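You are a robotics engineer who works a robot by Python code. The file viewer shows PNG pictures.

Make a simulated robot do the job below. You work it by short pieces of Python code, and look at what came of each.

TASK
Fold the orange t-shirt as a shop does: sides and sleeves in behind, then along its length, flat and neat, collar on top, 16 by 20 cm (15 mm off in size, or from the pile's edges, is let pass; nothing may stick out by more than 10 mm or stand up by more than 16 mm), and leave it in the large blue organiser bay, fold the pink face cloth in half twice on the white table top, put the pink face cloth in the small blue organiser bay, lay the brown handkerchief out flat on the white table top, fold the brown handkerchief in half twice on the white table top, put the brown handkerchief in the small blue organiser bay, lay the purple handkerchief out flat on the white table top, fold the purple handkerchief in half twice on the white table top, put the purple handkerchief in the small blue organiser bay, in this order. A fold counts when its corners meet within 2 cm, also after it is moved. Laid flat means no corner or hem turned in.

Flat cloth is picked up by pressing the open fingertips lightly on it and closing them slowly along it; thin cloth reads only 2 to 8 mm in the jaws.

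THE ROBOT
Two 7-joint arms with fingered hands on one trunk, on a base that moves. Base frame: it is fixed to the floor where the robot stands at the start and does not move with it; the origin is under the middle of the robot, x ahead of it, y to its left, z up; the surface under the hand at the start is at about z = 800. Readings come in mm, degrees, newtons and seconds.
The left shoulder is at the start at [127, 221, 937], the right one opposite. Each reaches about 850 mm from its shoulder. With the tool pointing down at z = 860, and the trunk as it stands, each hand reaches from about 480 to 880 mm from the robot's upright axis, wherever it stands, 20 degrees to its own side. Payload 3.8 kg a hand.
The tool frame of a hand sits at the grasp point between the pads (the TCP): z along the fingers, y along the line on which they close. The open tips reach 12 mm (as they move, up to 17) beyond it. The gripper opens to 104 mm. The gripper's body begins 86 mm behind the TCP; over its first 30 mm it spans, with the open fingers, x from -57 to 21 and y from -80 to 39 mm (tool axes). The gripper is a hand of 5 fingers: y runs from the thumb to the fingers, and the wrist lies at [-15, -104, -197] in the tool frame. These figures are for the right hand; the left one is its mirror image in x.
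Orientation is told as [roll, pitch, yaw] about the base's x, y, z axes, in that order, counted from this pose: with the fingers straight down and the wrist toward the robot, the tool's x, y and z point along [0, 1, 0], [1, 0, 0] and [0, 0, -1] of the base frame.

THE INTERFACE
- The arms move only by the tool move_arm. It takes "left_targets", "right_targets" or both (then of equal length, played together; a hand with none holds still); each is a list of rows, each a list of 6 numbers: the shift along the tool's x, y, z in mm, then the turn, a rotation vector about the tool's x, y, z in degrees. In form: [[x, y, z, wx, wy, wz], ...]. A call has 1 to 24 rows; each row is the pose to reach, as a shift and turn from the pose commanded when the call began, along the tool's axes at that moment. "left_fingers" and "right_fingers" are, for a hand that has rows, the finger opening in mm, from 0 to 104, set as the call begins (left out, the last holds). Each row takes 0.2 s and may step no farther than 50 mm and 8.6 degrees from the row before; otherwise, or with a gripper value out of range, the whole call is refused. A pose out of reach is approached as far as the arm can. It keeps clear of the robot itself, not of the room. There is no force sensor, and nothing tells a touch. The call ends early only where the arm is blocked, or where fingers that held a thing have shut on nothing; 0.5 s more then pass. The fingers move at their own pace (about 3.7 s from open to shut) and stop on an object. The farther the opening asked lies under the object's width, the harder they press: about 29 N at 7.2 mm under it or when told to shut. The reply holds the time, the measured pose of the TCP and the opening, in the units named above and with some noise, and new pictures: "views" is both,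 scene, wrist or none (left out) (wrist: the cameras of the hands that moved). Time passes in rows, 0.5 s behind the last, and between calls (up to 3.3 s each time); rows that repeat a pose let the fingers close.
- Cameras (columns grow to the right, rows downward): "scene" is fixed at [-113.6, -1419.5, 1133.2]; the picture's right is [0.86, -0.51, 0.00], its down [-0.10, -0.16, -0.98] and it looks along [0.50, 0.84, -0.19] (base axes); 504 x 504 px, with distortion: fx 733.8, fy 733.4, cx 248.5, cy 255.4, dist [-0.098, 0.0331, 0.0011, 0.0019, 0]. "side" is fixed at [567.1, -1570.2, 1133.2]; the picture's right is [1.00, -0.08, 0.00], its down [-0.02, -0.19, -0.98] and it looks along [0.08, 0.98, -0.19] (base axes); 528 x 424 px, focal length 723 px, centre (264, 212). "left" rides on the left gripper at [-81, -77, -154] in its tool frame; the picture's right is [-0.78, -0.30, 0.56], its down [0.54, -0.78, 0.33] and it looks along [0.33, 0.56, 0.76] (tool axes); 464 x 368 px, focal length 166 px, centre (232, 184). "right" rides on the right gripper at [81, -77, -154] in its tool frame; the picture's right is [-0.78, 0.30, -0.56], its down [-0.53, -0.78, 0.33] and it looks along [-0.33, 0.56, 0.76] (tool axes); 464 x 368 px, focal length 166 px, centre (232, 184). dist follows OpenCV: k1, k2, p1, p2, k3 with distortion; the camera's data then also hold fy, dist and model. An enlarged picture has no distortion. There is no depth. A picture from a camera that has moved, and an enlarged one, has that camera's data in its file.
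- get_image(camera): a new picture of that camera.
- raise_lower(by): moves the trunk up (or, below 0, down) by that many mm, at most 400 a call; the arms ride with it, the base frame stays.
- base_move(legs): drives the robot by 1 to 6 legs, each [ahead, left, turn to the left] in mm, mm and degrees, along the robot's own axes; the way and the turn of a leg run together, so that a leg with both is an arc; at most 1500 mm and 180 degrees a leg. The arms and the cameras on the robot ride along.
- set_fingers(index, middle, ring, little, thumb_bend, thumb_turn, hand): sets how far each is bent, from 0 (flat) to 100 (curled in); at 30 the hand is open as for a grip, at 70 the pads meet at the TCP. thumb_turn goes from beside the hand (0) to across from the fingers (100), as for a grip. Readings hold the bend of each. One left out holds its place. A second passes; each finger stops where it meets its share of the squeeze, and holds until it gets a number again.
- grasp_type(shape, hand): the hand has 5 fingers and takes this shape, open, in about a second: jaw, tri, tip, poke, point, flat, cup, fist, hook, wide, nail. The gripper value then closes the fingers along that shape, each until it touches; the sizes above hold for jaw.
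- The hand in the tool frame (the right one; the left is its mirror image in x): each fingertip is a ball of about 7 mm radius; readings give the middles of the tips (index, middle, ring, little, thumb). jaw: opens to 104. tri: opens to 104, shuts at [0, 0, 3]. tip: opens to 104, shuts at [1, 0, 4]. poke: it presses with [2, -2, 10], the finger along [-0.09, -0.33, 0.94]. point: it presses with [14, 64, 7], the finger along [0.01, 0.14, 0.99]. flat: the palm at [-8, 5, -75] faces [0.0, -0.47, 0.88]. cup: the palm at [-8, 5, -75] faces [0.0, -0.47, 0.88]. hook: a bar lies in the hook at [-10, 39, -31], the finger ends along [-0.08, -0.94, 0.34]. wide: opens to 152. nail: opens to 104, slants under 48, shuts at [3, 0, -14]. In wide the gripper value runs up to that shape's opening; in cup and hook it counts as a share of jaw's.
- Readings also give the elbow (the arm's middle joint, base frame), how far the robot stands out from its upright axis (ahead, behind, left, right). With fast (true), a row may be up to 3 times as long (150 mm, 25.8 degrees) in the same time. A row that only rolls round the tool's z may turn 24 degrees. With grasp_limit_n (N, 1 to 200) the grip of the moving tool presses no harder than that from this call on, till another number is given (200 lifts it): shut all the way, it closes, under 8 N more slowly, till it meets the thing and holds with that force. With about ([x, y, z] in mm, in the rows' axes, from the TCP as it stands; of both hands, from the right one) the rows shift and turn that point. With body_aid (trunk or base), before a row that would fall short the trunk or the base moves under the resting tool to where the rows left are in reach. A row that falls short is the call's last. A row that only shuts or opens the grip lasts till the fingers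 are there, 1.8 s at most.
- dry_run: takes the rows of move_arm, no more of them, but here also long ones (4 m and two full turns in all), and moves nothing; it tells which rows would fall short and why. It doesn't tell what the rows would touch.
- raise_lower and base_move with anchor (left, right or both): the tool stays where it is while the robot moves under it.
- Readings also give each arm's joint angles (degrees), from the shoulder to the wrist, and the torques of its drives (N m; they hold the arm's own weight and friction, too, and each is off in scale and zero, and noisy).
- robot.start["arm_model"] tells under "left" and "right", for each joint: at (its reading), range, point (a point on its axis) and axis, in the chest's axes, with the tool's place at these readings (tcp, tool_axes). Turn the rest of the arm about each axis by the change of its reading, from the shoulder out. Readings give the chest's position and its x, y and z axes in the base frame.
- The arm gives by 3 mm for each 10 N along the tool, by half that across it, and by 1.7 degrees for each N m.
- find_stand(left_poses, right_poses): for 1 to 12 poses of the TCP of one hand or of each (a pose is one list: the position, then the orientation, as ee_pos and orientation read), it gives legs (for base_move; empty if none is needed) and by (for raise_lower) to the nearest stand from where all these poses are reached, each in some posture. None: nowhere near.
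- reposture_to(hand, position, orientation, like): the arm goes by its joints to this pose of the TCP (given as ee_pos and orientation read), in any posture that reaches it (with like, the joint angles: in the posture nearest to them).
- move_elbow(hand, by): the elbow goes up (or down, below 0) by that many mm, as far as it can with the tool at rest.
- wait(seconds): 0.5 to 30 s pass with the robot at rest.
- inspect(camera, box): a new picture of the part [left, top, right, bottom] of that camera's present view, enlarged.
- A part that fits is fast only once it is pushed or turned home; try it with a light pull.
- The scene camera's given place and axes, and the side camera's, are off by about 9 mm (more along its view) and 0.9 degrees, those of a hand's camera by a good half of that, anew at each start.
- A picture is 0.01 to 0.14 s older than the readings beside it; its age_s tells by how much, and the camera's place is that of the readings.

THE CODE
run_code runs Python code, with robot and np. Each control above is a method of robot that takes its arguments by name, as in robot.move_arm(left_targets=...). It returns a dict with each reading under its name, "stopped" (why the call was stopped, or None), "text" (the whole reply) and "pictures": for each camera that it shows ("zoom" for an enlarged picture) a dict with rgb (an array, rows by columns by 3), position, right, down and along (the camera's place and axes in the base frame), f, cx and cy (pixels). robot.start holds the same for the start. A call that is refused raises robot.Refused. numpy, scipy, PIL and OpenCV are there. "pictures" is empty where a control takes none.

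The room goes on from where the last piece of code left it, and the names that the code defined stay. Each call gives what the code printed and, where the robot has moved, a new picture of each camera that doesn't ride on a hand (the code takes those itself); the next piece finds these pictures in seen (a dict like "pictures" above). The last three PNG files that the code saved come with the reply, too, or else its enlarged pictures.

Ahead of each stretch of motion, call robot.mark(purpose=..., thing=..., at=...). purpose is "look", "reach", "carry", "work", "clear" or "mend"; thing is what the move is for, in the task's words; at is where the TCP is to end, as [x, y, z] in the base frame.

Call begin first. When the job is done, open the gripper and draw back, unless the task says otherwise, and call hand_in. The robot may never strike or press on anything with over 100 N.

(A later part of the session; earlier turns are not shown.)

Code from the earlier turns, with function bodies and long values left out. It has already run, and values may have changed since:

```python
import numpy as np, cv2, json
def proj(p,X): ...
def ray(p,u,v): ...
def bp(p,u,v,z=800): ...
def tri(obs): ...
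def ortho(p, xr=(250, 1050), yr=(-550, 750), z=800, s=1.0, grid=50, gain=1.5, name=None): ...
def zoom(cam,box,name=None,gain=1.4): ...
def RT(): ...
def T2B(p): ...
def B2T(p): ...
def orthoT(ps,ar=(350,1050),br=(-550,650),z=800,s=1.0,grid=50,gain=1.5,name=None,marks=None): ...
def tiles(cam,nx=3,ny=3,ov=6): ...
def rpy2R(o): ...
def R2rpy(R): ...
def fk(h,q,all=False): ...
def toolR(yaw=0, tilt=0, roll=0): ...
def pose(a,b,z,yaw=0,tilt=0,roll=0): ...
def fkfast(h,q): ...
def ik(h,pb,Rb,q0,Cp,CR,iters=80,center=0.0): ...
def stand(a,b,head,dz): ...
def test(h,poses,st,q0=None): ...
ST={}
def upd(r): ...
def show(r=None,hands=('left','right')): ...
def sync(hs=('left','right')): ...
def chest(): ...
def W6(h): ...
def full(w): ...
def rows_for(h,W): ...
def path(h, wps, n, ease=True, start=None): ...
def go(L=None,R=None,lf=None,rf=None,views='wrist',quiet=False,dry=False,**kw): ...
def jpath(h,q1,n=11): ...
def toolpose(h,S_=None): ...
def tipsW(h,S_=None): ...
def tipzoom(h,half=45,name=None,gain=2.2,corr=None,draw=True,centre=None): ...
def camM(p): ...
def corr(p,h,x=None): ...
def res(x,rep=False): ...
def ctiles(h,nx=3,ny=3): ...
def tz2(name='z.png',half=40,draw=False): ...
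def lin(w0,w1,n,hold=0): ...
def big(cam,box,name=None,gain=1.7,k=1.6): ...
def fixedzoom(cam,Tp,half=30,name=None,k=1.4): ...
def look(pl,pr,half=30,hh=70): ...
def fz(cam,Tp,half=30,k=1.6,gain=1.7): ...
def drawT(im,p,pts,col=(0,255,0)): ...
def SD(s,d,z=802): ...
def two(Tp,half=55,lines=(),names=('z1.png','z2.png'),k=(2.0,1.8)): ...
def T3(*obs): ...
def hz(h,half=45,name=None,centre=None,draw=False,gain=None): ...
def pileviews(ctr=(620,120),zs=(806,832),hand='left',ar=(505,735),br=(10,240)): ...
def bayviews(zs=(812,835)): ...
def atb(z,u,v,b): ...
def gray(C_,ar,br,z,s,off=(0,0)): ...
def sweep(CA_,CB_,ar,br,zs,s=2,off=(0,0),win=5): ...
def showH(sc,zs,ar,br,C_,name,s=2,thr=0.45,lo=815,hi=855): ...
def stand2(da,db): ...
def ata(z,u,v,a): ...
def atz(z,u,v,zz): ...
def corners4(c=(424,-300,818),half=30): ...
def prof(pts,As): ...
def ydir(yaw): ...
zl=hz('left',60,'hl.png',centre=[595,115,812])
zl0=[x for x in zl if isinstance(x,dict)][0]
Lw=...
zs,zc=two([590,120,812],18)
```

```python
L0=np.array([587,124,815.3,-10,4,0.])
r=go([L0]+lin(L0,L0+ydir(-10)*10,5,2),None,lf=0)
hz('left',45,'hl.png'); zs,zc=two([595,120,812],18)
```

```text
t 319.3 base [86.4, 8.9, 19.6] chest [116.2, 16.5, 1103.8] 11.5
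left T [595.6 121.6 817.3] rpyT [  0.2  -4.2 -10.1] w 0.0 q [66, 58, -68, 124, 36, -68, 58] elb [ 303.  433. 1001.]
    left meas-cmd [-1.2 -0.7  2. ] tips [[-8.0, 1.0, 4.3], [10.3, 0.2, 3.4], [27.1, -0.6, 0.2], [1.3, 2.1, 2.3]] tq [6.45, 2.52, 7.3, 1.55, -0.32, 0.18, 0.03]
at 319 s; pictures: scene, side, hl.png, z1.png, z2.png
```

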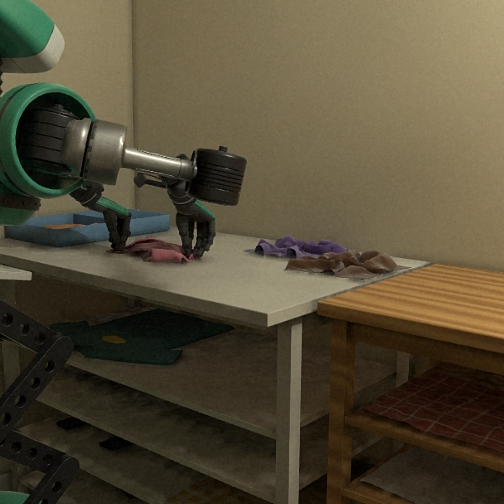

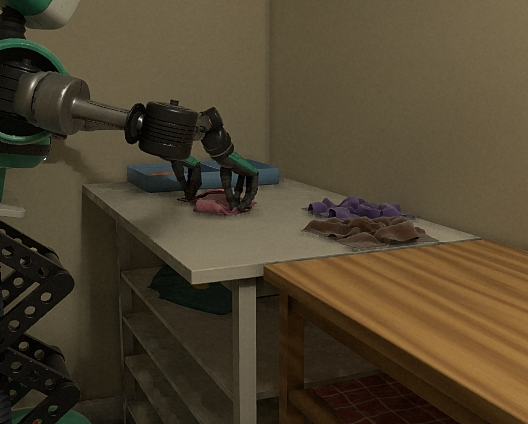

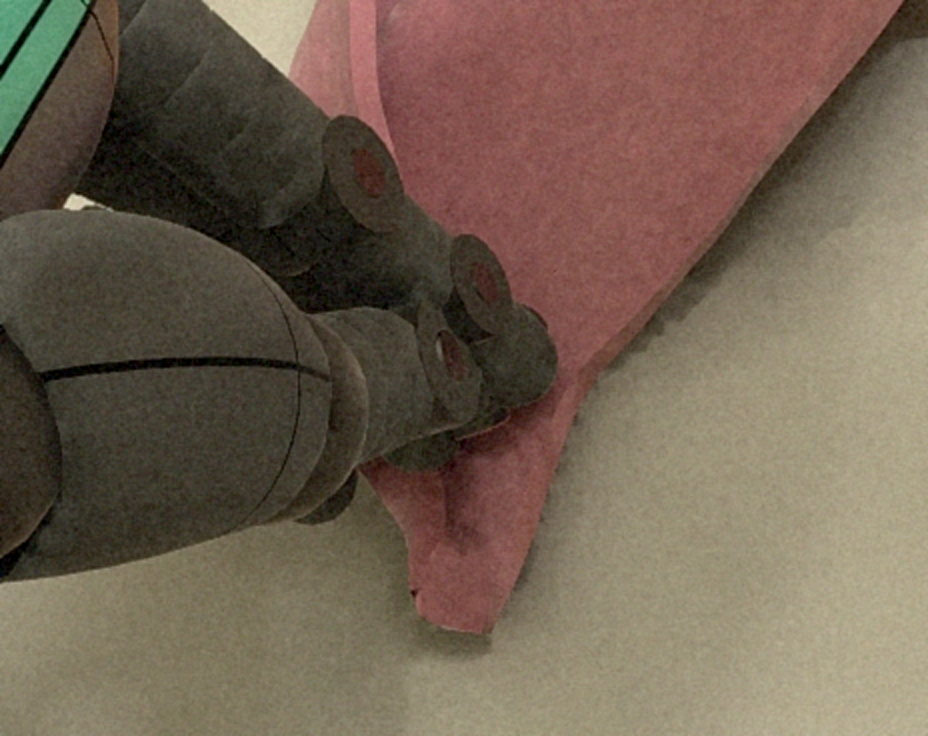

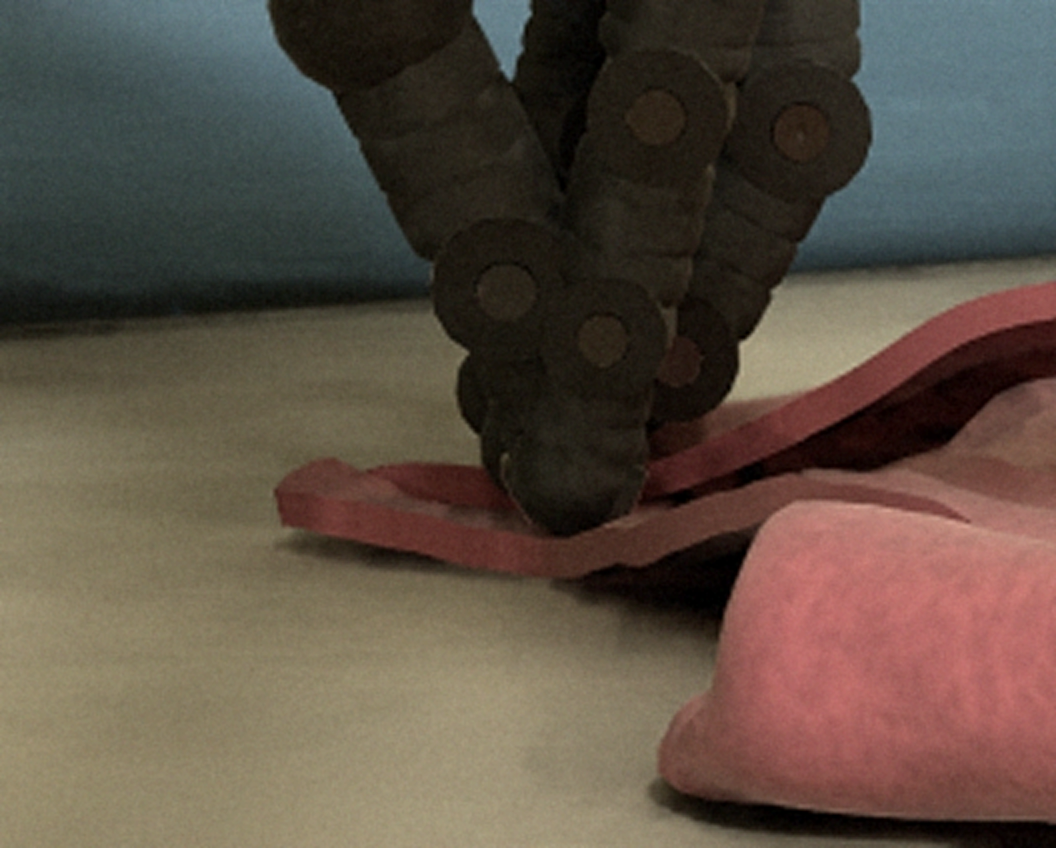

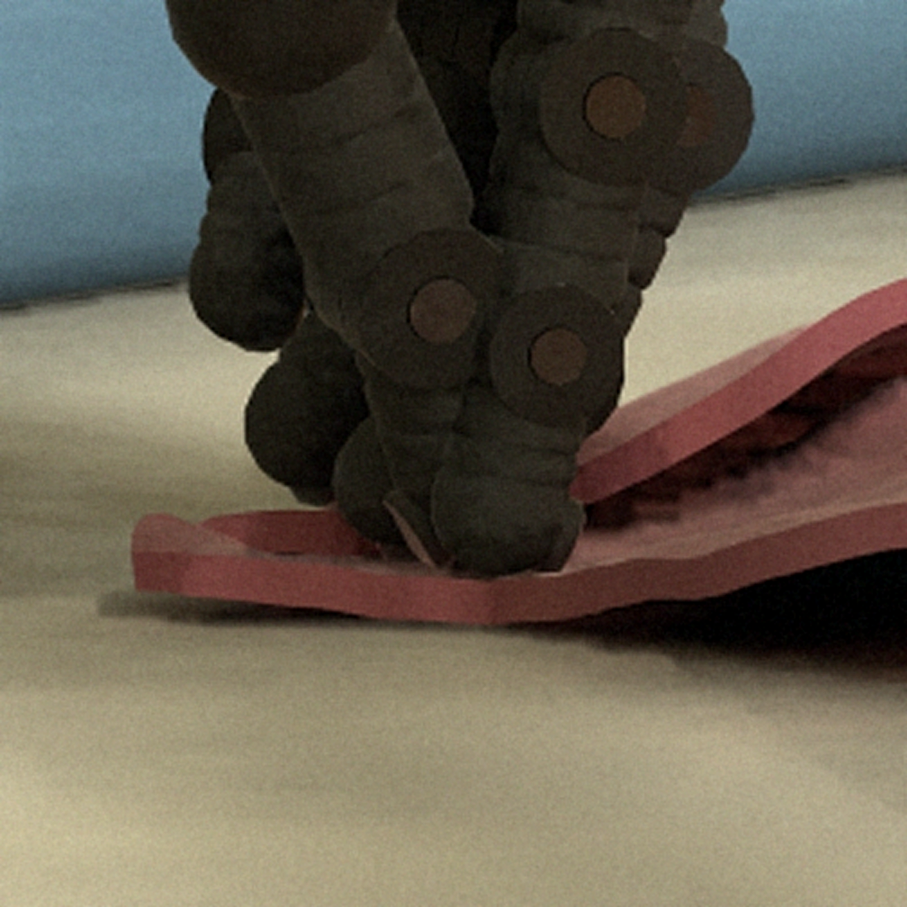

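```python
robot.mark(purpose='mend',thing='pink face cloth',at=list(map(float,T2B([616,111,817]))))
Lw=[[597,122,826,-10,3,0],[600,120,835,-10,2,0],[605,117,841,-10,2,0],[610,114,843,-10,2,0],[614,112,842,-10,2,0],[616,111,840,-10,2,0],[616,111,838,-10,2,0]]
r=go(Lw,None,lf=42)
zl0,_=hz('left',60,'hl.png',centre=[605,115,812])
orthoT(zl0,(550,680),(50,180),811,6.0,10,2.5,'oL.png')
zs,zc=two([605,120,812],20)
```

```text
t 321.1 base [86.4, 8.9, 19.5] chest [116.5, 16.6, 1103.8] 11.5
left T [614.9 110.3 839.3] rpyT [  0.  -2. -10.] w 42.2 q [70, 53, -67, 120, 42, -72, 54] elb [ 326.  418. 1003.]
    left meas-cmd [-1.1 -0.7  1.3] tips [[-5.7, 27.8, 3.4], [10.5, 28.2, 4.0], [27.6, 29.2, 0.5], [-0.3, -28.7, 3.5]] tq [7.89, 1.85, 9.46, 1.7, -1.0, 0.39, 0.07]
at 321 s; pictures: scene, side, oL.png, z1.png, z2.png
```

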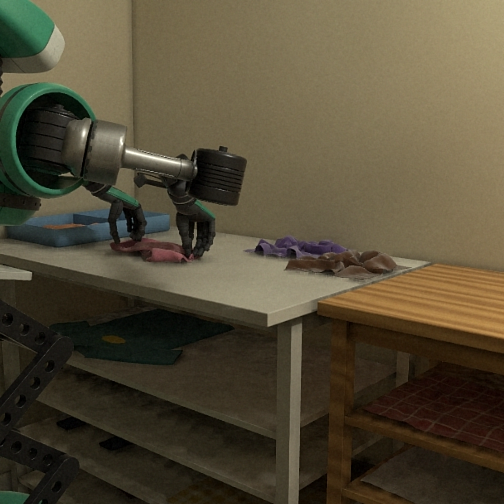

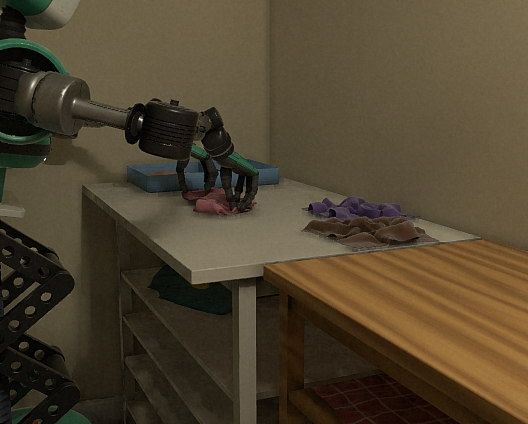

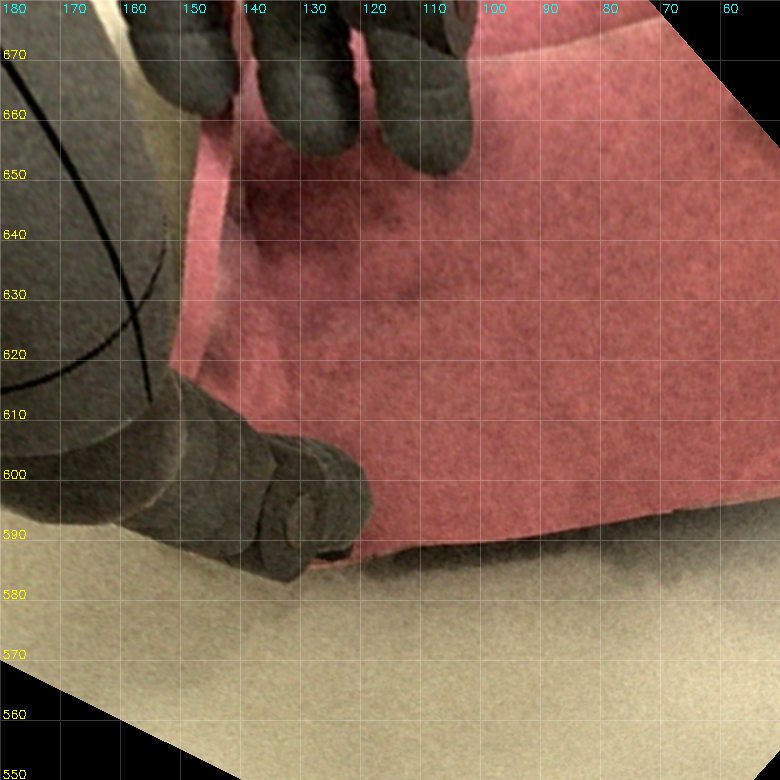

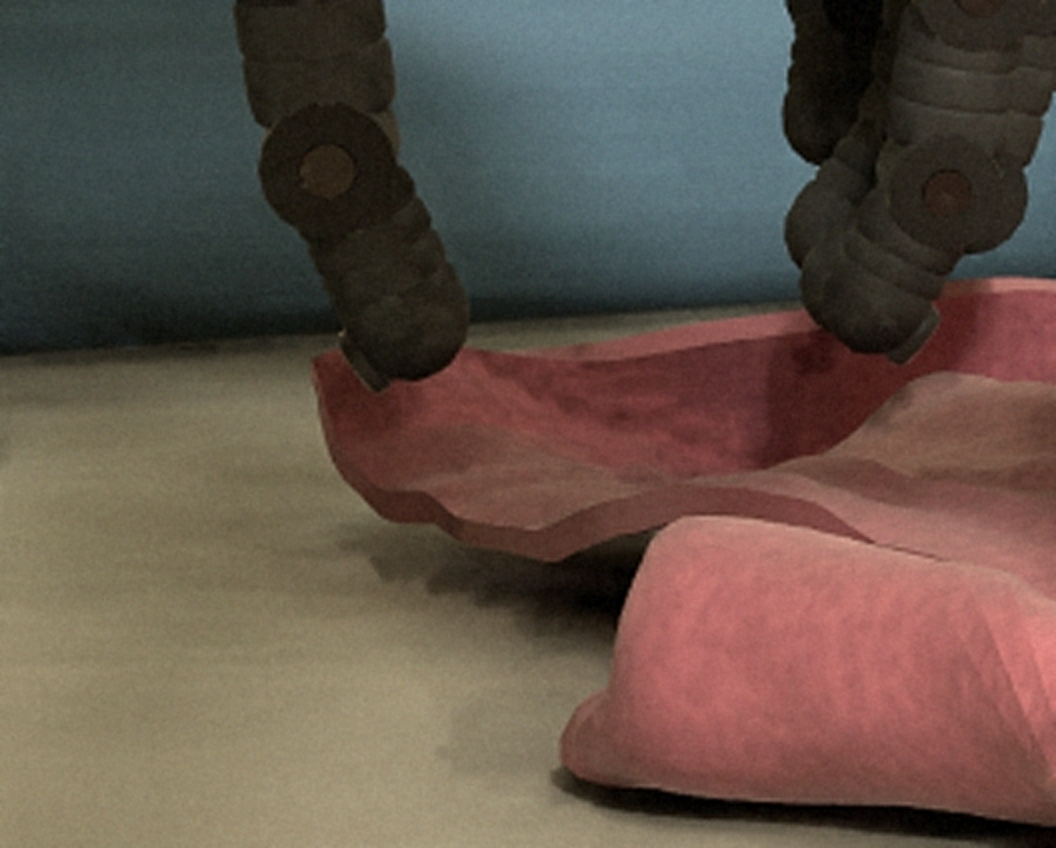

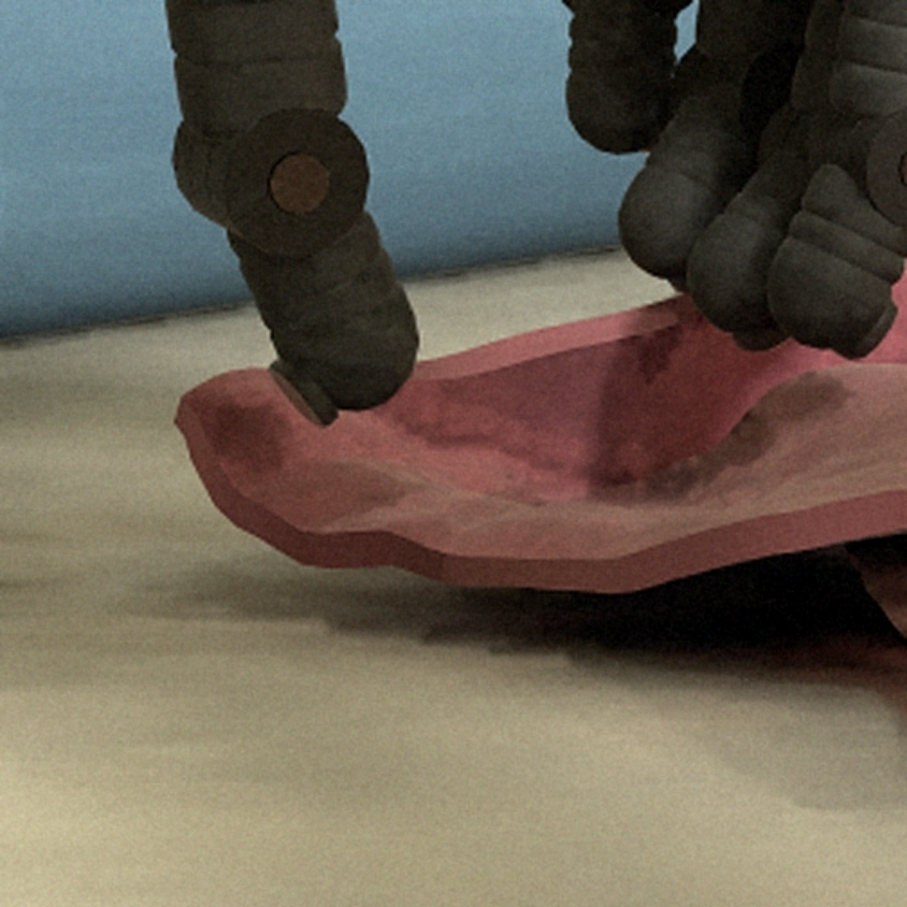

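```python
def tipsT(h):
    R=rpy2R(ST[h+'_orientation']); return B2T(np.array(ST[h+'_ee_pos'])+np.array(ST[h+'_fingertips'])@R.T)
print(np.round(tipsT('left'),1))
print('thumb'); T3((zs,408,320),(zc,355,352))
print('index'); T3((zs,865,295),(zc,830,290))
for p,q in [((315,360),(178,415)),((385,520),(305,566)),((430,522),(400,568)),((470,548),(445,582)),((552,560),(625,592))]:
    T3((zs,*p),(zc,*q))
zr0,_=hz('right',30,'hr.png',centre=[595,125,812])
```

```text
[[641.4  99.9 836.9]
 [644.6 115.7 836.3]
 [648.5 132.4 839.8]
 [651.8 147.3 852.7]
 [586.7 115.  834.8]]
thumb
[588.2 119.5 828.2] [array([-0.8,  3.8]), array([ 1. , -4.8])]
index
[641.1 100.5 830.7] [array([-0.7,  2.7]), array([ 1.1, -3.5])]
[584.4 146.1 819. ] [array([-0.9,  7.7]), array([ 0.8, -9.1])]
[587.5 128.4 802.4] [array([-0.7, -0.8]), array([1.2, 0.4])]
[588.4 113.  804.2] [array([-0.7,  1.6]), array([ 1.1, -2.3])]
[592.7 110.5 801.7] [array([-0.6, -3.5]), array([1.4, 3.4])]
[593.5  80.7 804.6] [array([-0.7, -0.2]), array([ 1.2, -0.4])]
at 321 s; pictures: hr.png
```

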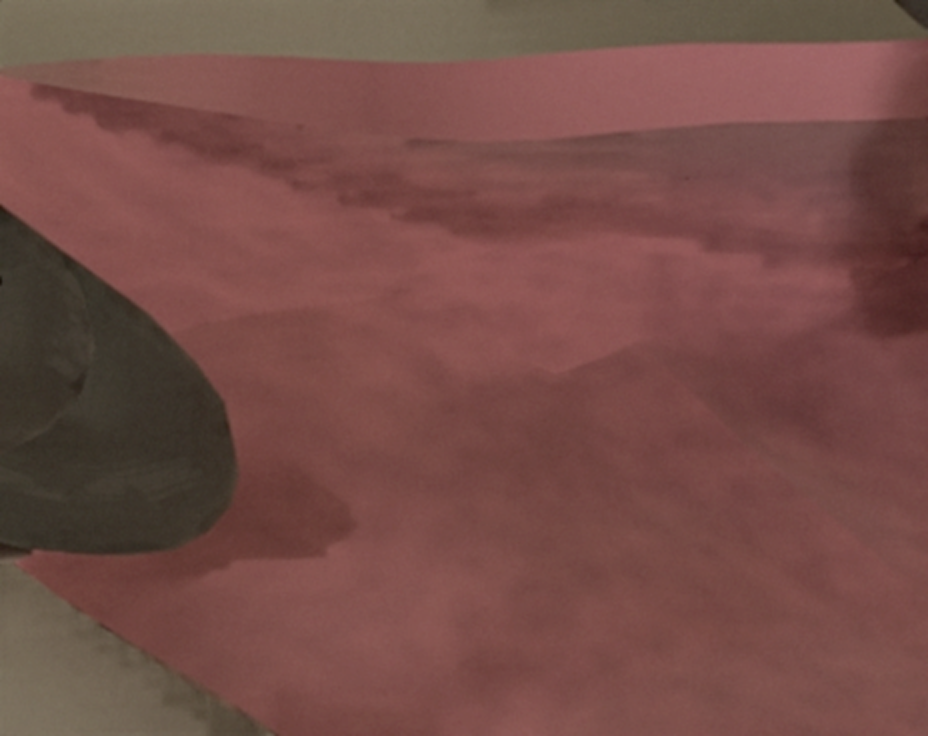

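```python
robot.mark(purpose='mend',thing='pink face cloth',at=list(map(float,T2B([598,137,820]))))
Lw=list(path('left',[[610,120,845,-30,2,0],[601,133,845,-62,2,0],[598,137,838,-73,2,0]],10,ease=False))+[[598,137,830,-73,2,0],[598,137,824,-73,2,0],[598,137,822,-73,2,0]]
go(Lw,None,dry=True)
r=go(Lw,None,lf=32)
zl0,_=hz('left',50,'hl.png')
zs,zc=two([605,130,815],20)
print(np.round(tipsT('left'),1))
```

```text
every row is in reach
left fingertips at the last pose, as now bent (base frame): [[532.0, 297.0, 821.0], [546.0, 307.0, 820.0], [560.0, 316.0, 824.0], [573.0, 324.0, 836.0], [503.0, 347.0, 819.0]]
t 324.0 base [86.4, 8.9, 19.5] chest [116.3, 16.6, 1104.6] 11.5
left T [596.6 136.5 822.4] rpyT [  0.1  -2.1 -73.2] w 32.2 q [71, 58, -65, 102, 98, -59, -40] elb [ 309.  435. 1017.]
    left meas-cmd [-1.4 -0.5  0.4] tips [[-6.9, 21.6, 4.0], [12.1, 23.1, 4.2], [27.9, 22.6, 0.3], [-0.6, -23.3, 2.7]] tq [8.28, 2.79, 9.92, 1.36, 0.58, 0.51, 0.01]
[[596.3 113.7 819.2]
 [614.9 117.7 819.1]
 [629.9 122.9 823. ]
 [645.8 124.  835.3]
 [589.4 158.5 818.8]]
at 324 s; pictures: scene, side, hl.png, z1.png, z2.png
```

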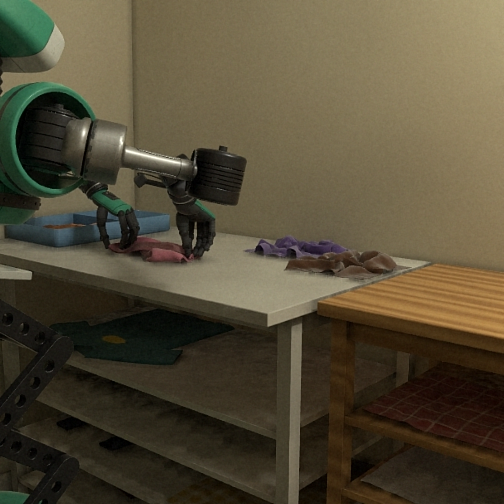

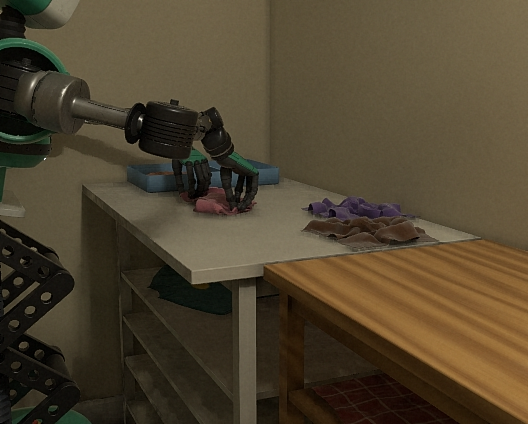

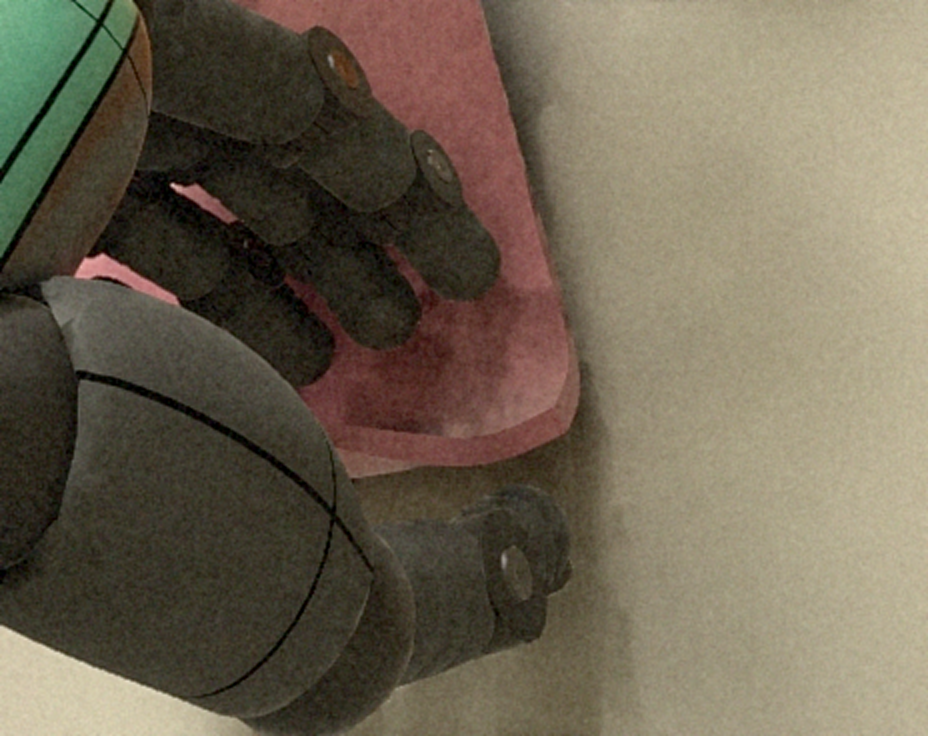

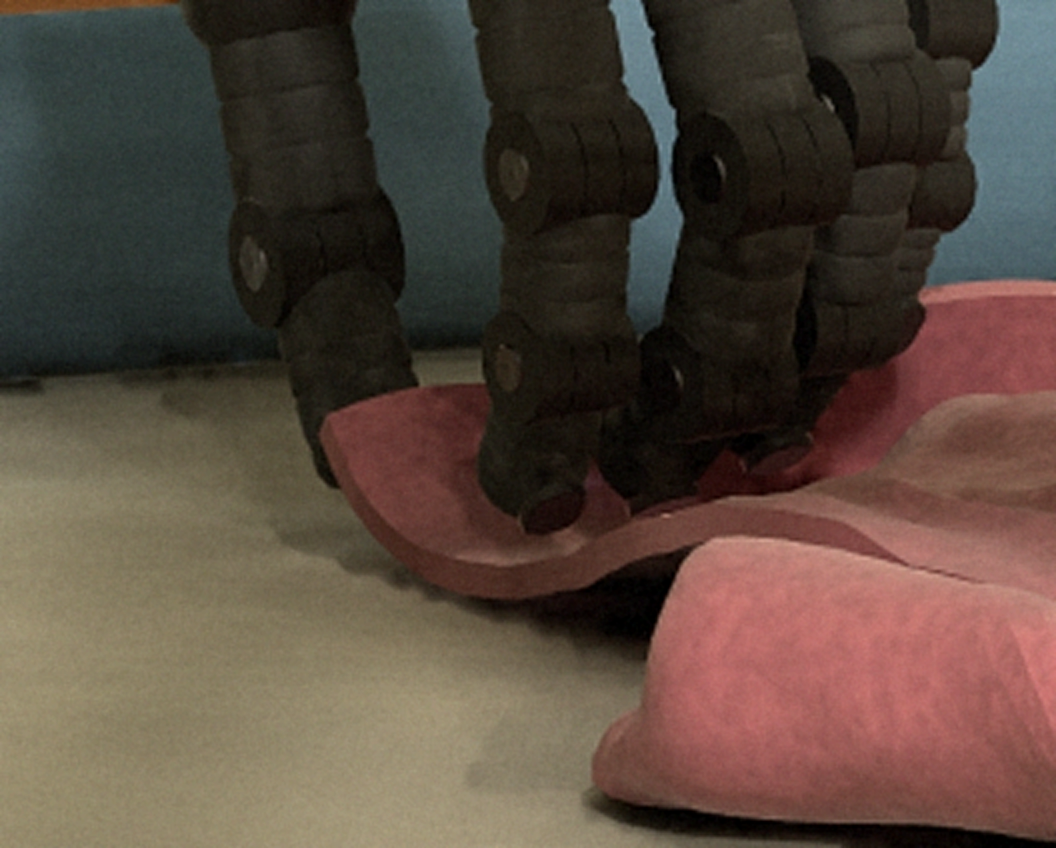

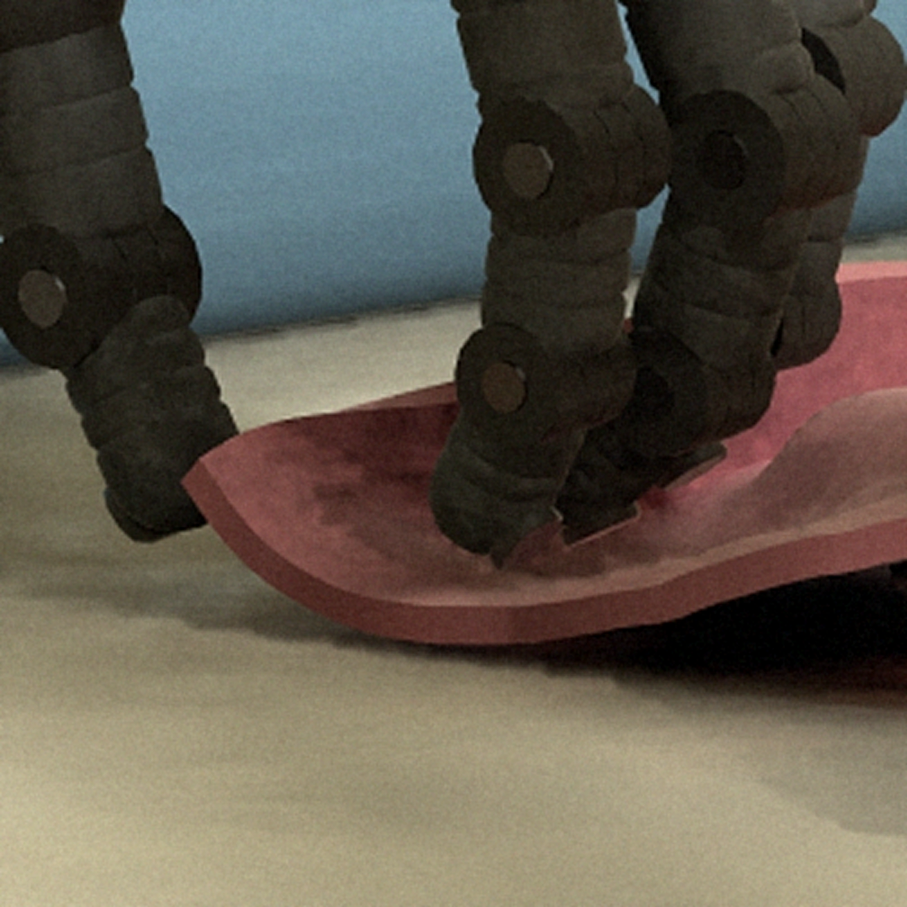

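```python
L0=np.array([600.5,137,819,-73,8,0.])
r=go([L0]+lin(L0,L0+ydir(-73)*3+np.array([0,0,-1.5,0,0,0]),4,4),None,lf=0)
hz('left',45,'hl.png'); zs,zc=two([600,130,815],18)
```

```text
t 326.3 base [86.4, 8.9, 19.5] chest [116.2, 16.4, 1104.6] 11.4
left T [600.3 133.4 818.7] rpyT [  0.   -7.7 -73.3] w 0.0 q [67, 59, -63, 101, 103, -55, -46] elb [ 299.  439. 1010.]
    left meas-cmd [-1.  -0.7  1.2] tips [[-6.7, 4.6, 5.1], [12.4, 3.2, 5.7], [28.4, -0.3, 1.8], [0.7, -9.3, 4.5]] tq [7.77, 3.13, 8.95, 1.13, 0.35, 0.32, 0.01]
at 326 s; pictures: scene, side, hl.png, z1.png, z2.png
```

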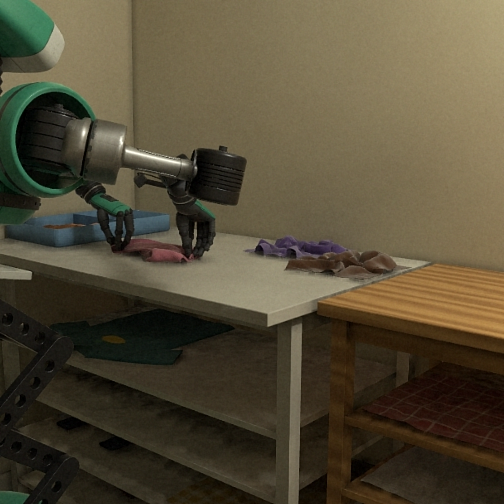

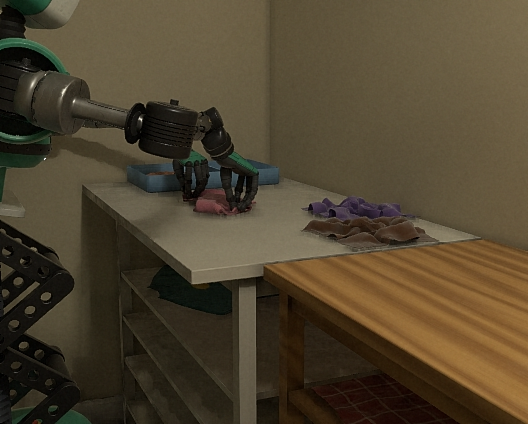

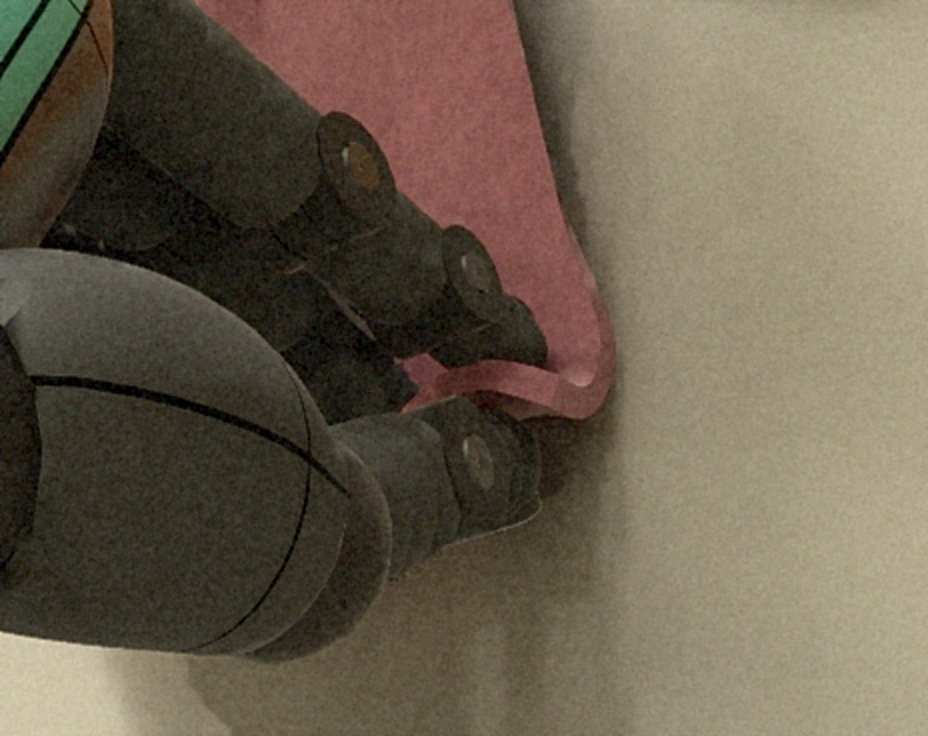

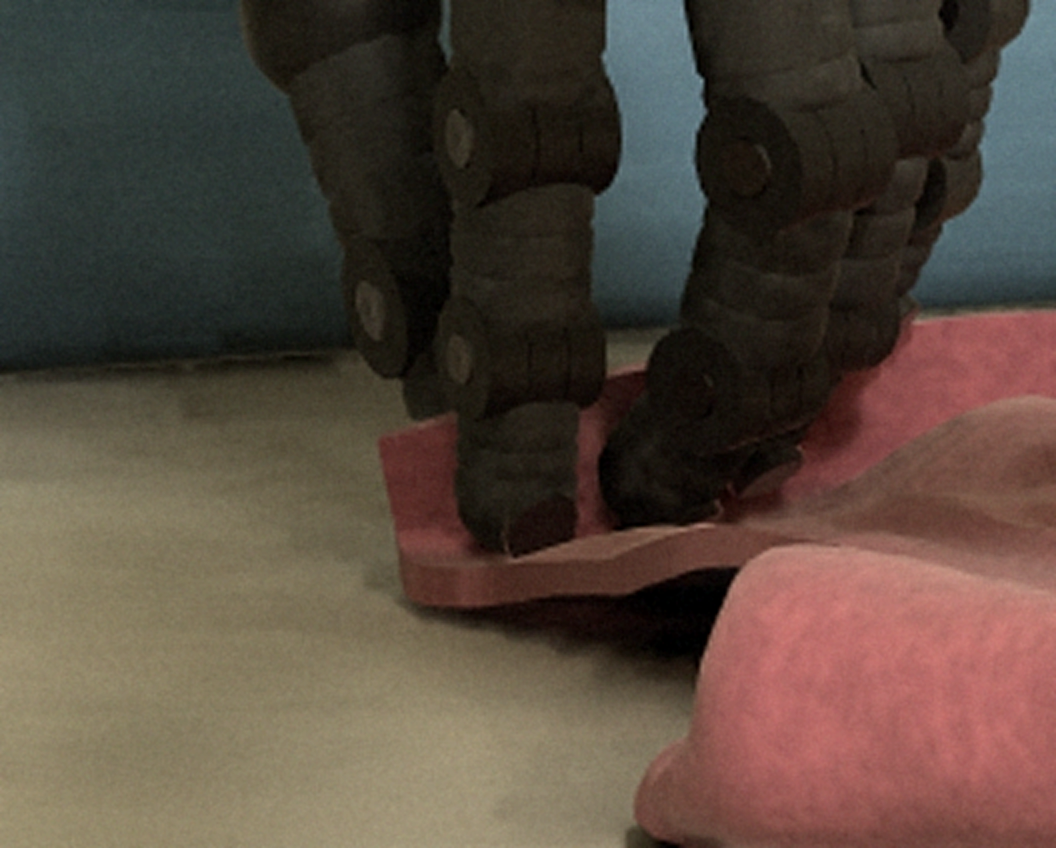

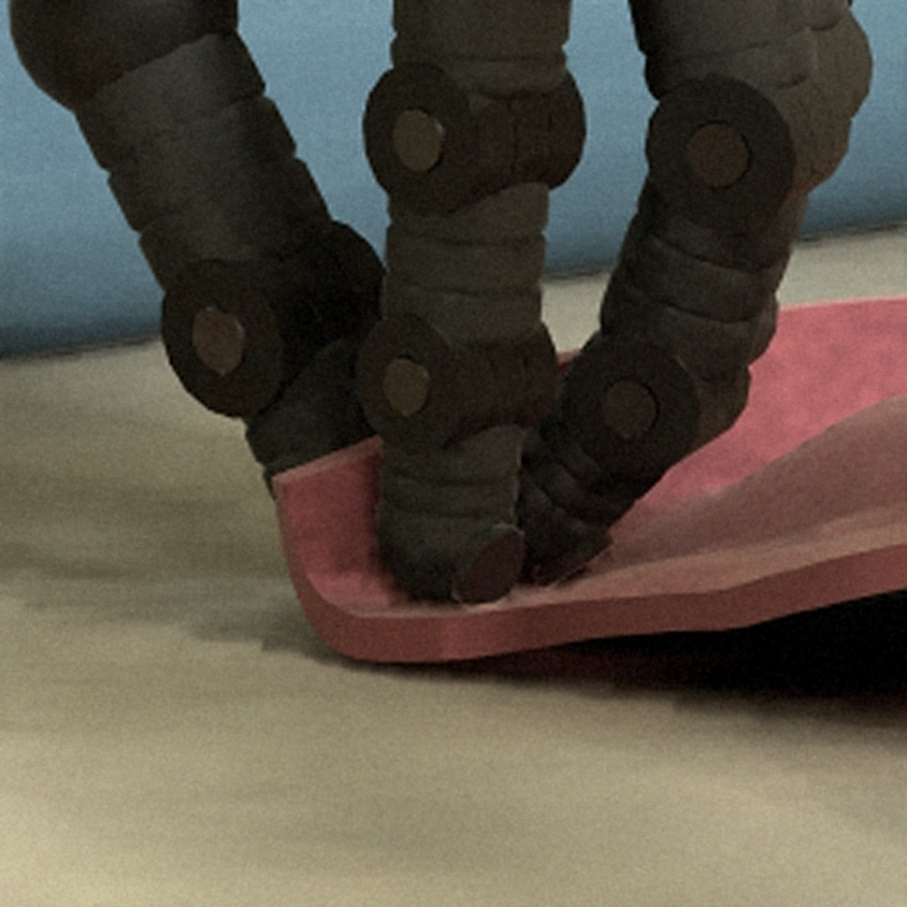

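```python
robot.mark(purpose='mend',thing='pink face cloth',at=list(map(float,T2B([605,150,930]))))
Lw=path('left',[[602,136,850,-68,8,0],[608,152,935,-45,10,0]],8)
Rw=path('right',[[642,-74,848,17,-1,0],[618,-70,931,10,3,0]],8)
r=go(Lw,Rw)
zs,zc=two([620,40,870],50)
```

```text
t 328.6 base [86.4, 8.9, 19.5] chest [116.9, 16.4, 1104.9] 11.5
left T [607.4 150.6 935.6] rpyT [  0.1 -10.  -45. ] w 0.0 q [75, 69, -58, 118, 85, -54, 0] elb [ 271.  464. 1055.]
right T [617.4 -70.9 931.2] rpyT [-0.1 -2.8 10.1] w 0.0 q [93, 41, -76, 117, 52, -83, 64] elb [ 396. -410. 1067.]
    left meas-cmd [-0.6 -1.4  0.6] tips [[-6.8, 4.2, 5.0], [12.1, 3.5, 5.2], [28.4, -0.3, 1.8], [0.7, -9.3, 4.5]] tq [7.16, 2.84, 10.14, -0.01, 0.05, 0.7, -0.03]
    right meas-cmd [-0.6 -0.9  0.2] tips [[7.4, 3.9, 4.8], [-11.9, 0.3, 3.4], [-26.9, -0.1, 1.4], [-0.1, -6.6, 2.5]] tq [11.97, 1.48, 10.25, 0.29, -0.81, 0.44, 0.01]
at 329 s; pictures: scene, side, z1.png, z2.png
```

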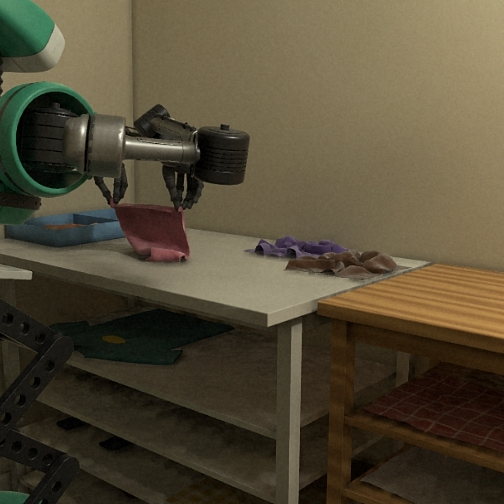

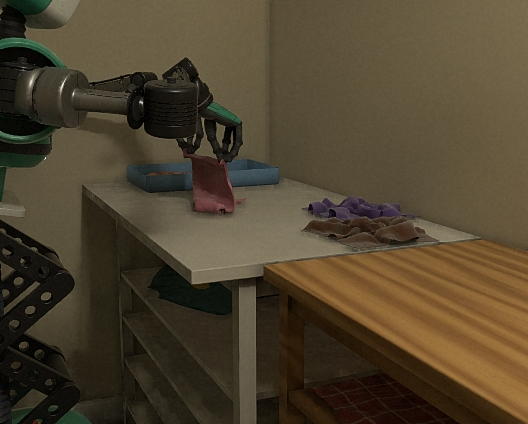

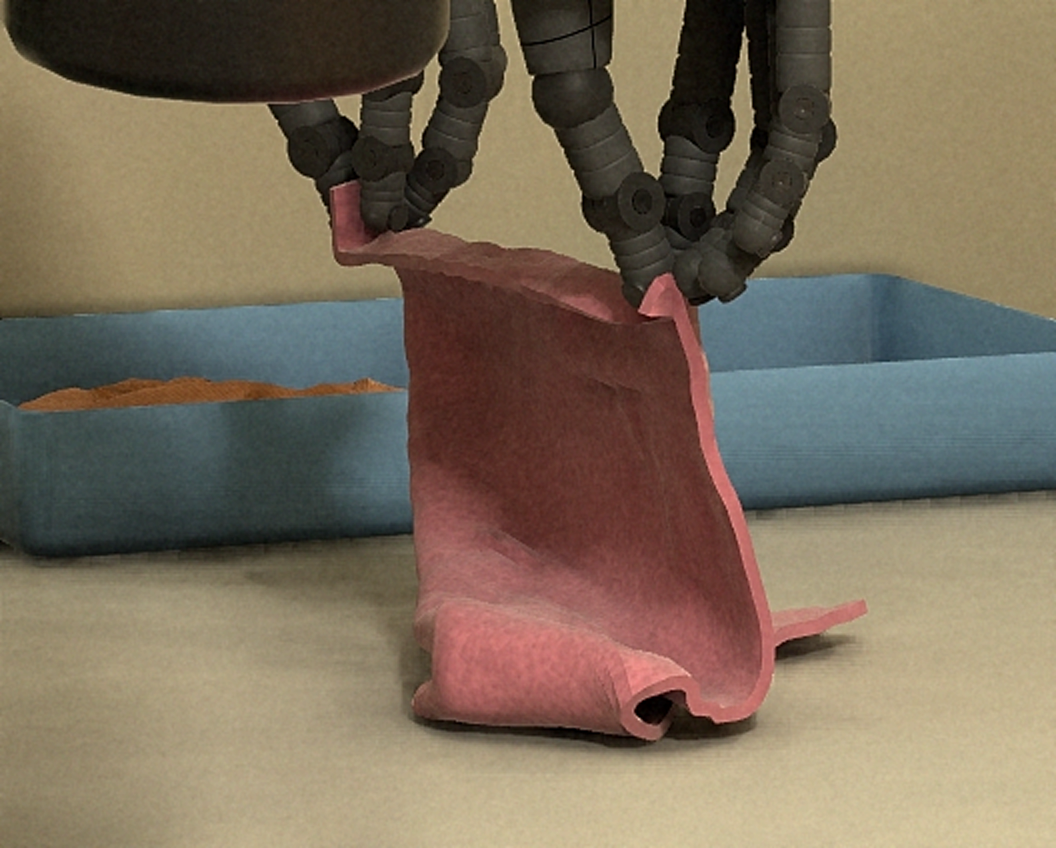

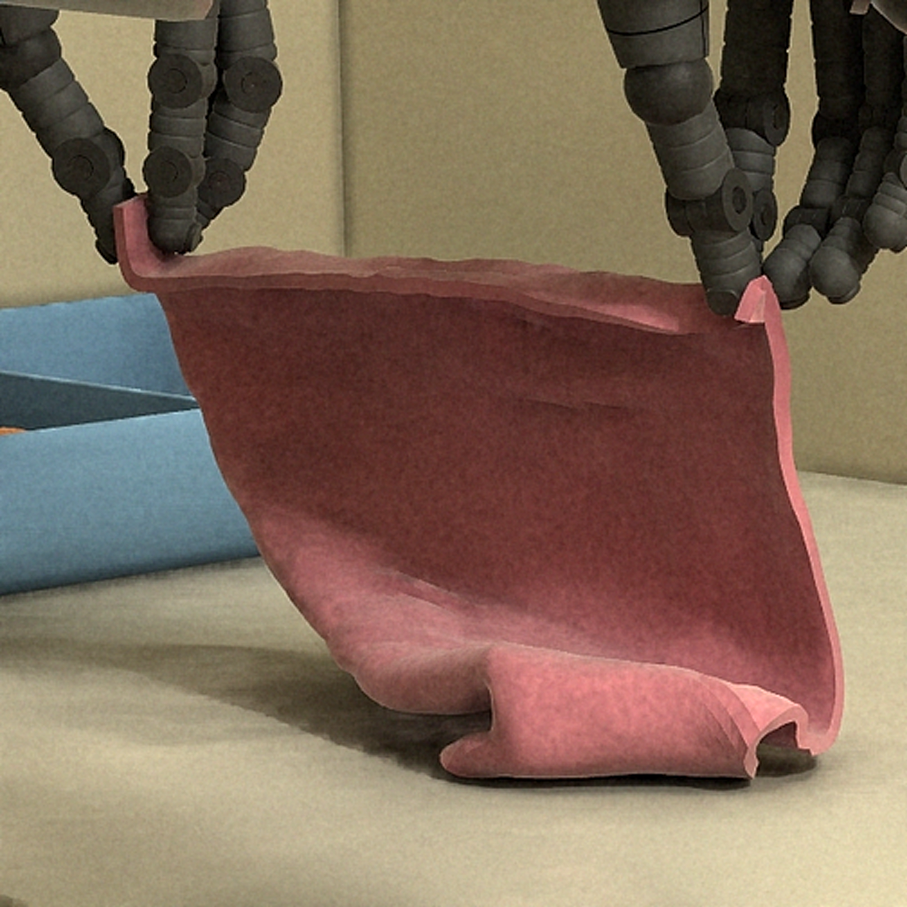

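```python
robot.mark(purpose='mend',thing='pink face cloth',at=list(map(float,T2B([612,157,1085]))))
Lw=path('left',[[612,157,1085,-38,26,0]],9)
Rw=path('right',[[615,-67,1080,7,26,0]],9)
r=go(Lw,Rw,dry=True)
if 'every row' in r['text']:
    r=go(Lw,Rw)
    zs,zc=two([620,40,950],85)
```

```text
every row is in reach
left fingertips at the last pose, as now bent (base frame): [[530.0, 338.0, 1083.0], [536.0, 356.0, 1083.0], [537.0, 373.0, 1085.0], [538.0, 389.0, 1098.0], [521.0, 350.0, 1078.0]]
right fingertips at the last pose, as now bent (base frame): [[605.0, 145.0, 1078.0], [610.0, 127.0, 1078.0], [615.0, 112.0, 1080.0], [618.0, 96.0, 1092.0], [598.0, 134.0, 1075.0]]
t 330.9 base [86.4, 8.9, 19.5] chest [116.4, 16.4, 1105.3] 11.4
left T [ 610.9  156.1 1085.7] rpyT [  0.1 -26.  -38.2] w 0.0 q [84, 75, -49, 121, 90, -50, 10] elb [ 249.  475. 1086.]
right T [ 614.2  -67.8 1080.8] rpyT [  0.2 -25.7   7.1] w 0.0 q [102, 42, -69, 126, 43, -89, 71] elb [ 393. -416. 1112.]
    left meas-cmd [-1.1 -0.9  0.7] tips [[-6.8, 4.2, 5.0], [11.7, 4.0, 6.0], [28.4, -0.3, 1.8], [0.7, -9.3, 4.5]] tq [6.93, 2.0, 9.69, -0.62, -0.19, 0.7, 0.05]
    right meas-cmd [-0.8 -0.8  0.8] tips [[7.4, 3.9, 4.8], [-11.9, 0.3, 3.4], [-26.9, -0.1, 1.4], [-0.5, -5.9, 2.6]] tq [11.54, 1.14, 9.37, -1.7, -1.11, 0.5, 0.05]
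at 332 s; pictures: scene, side, z1.png, z2.png
```

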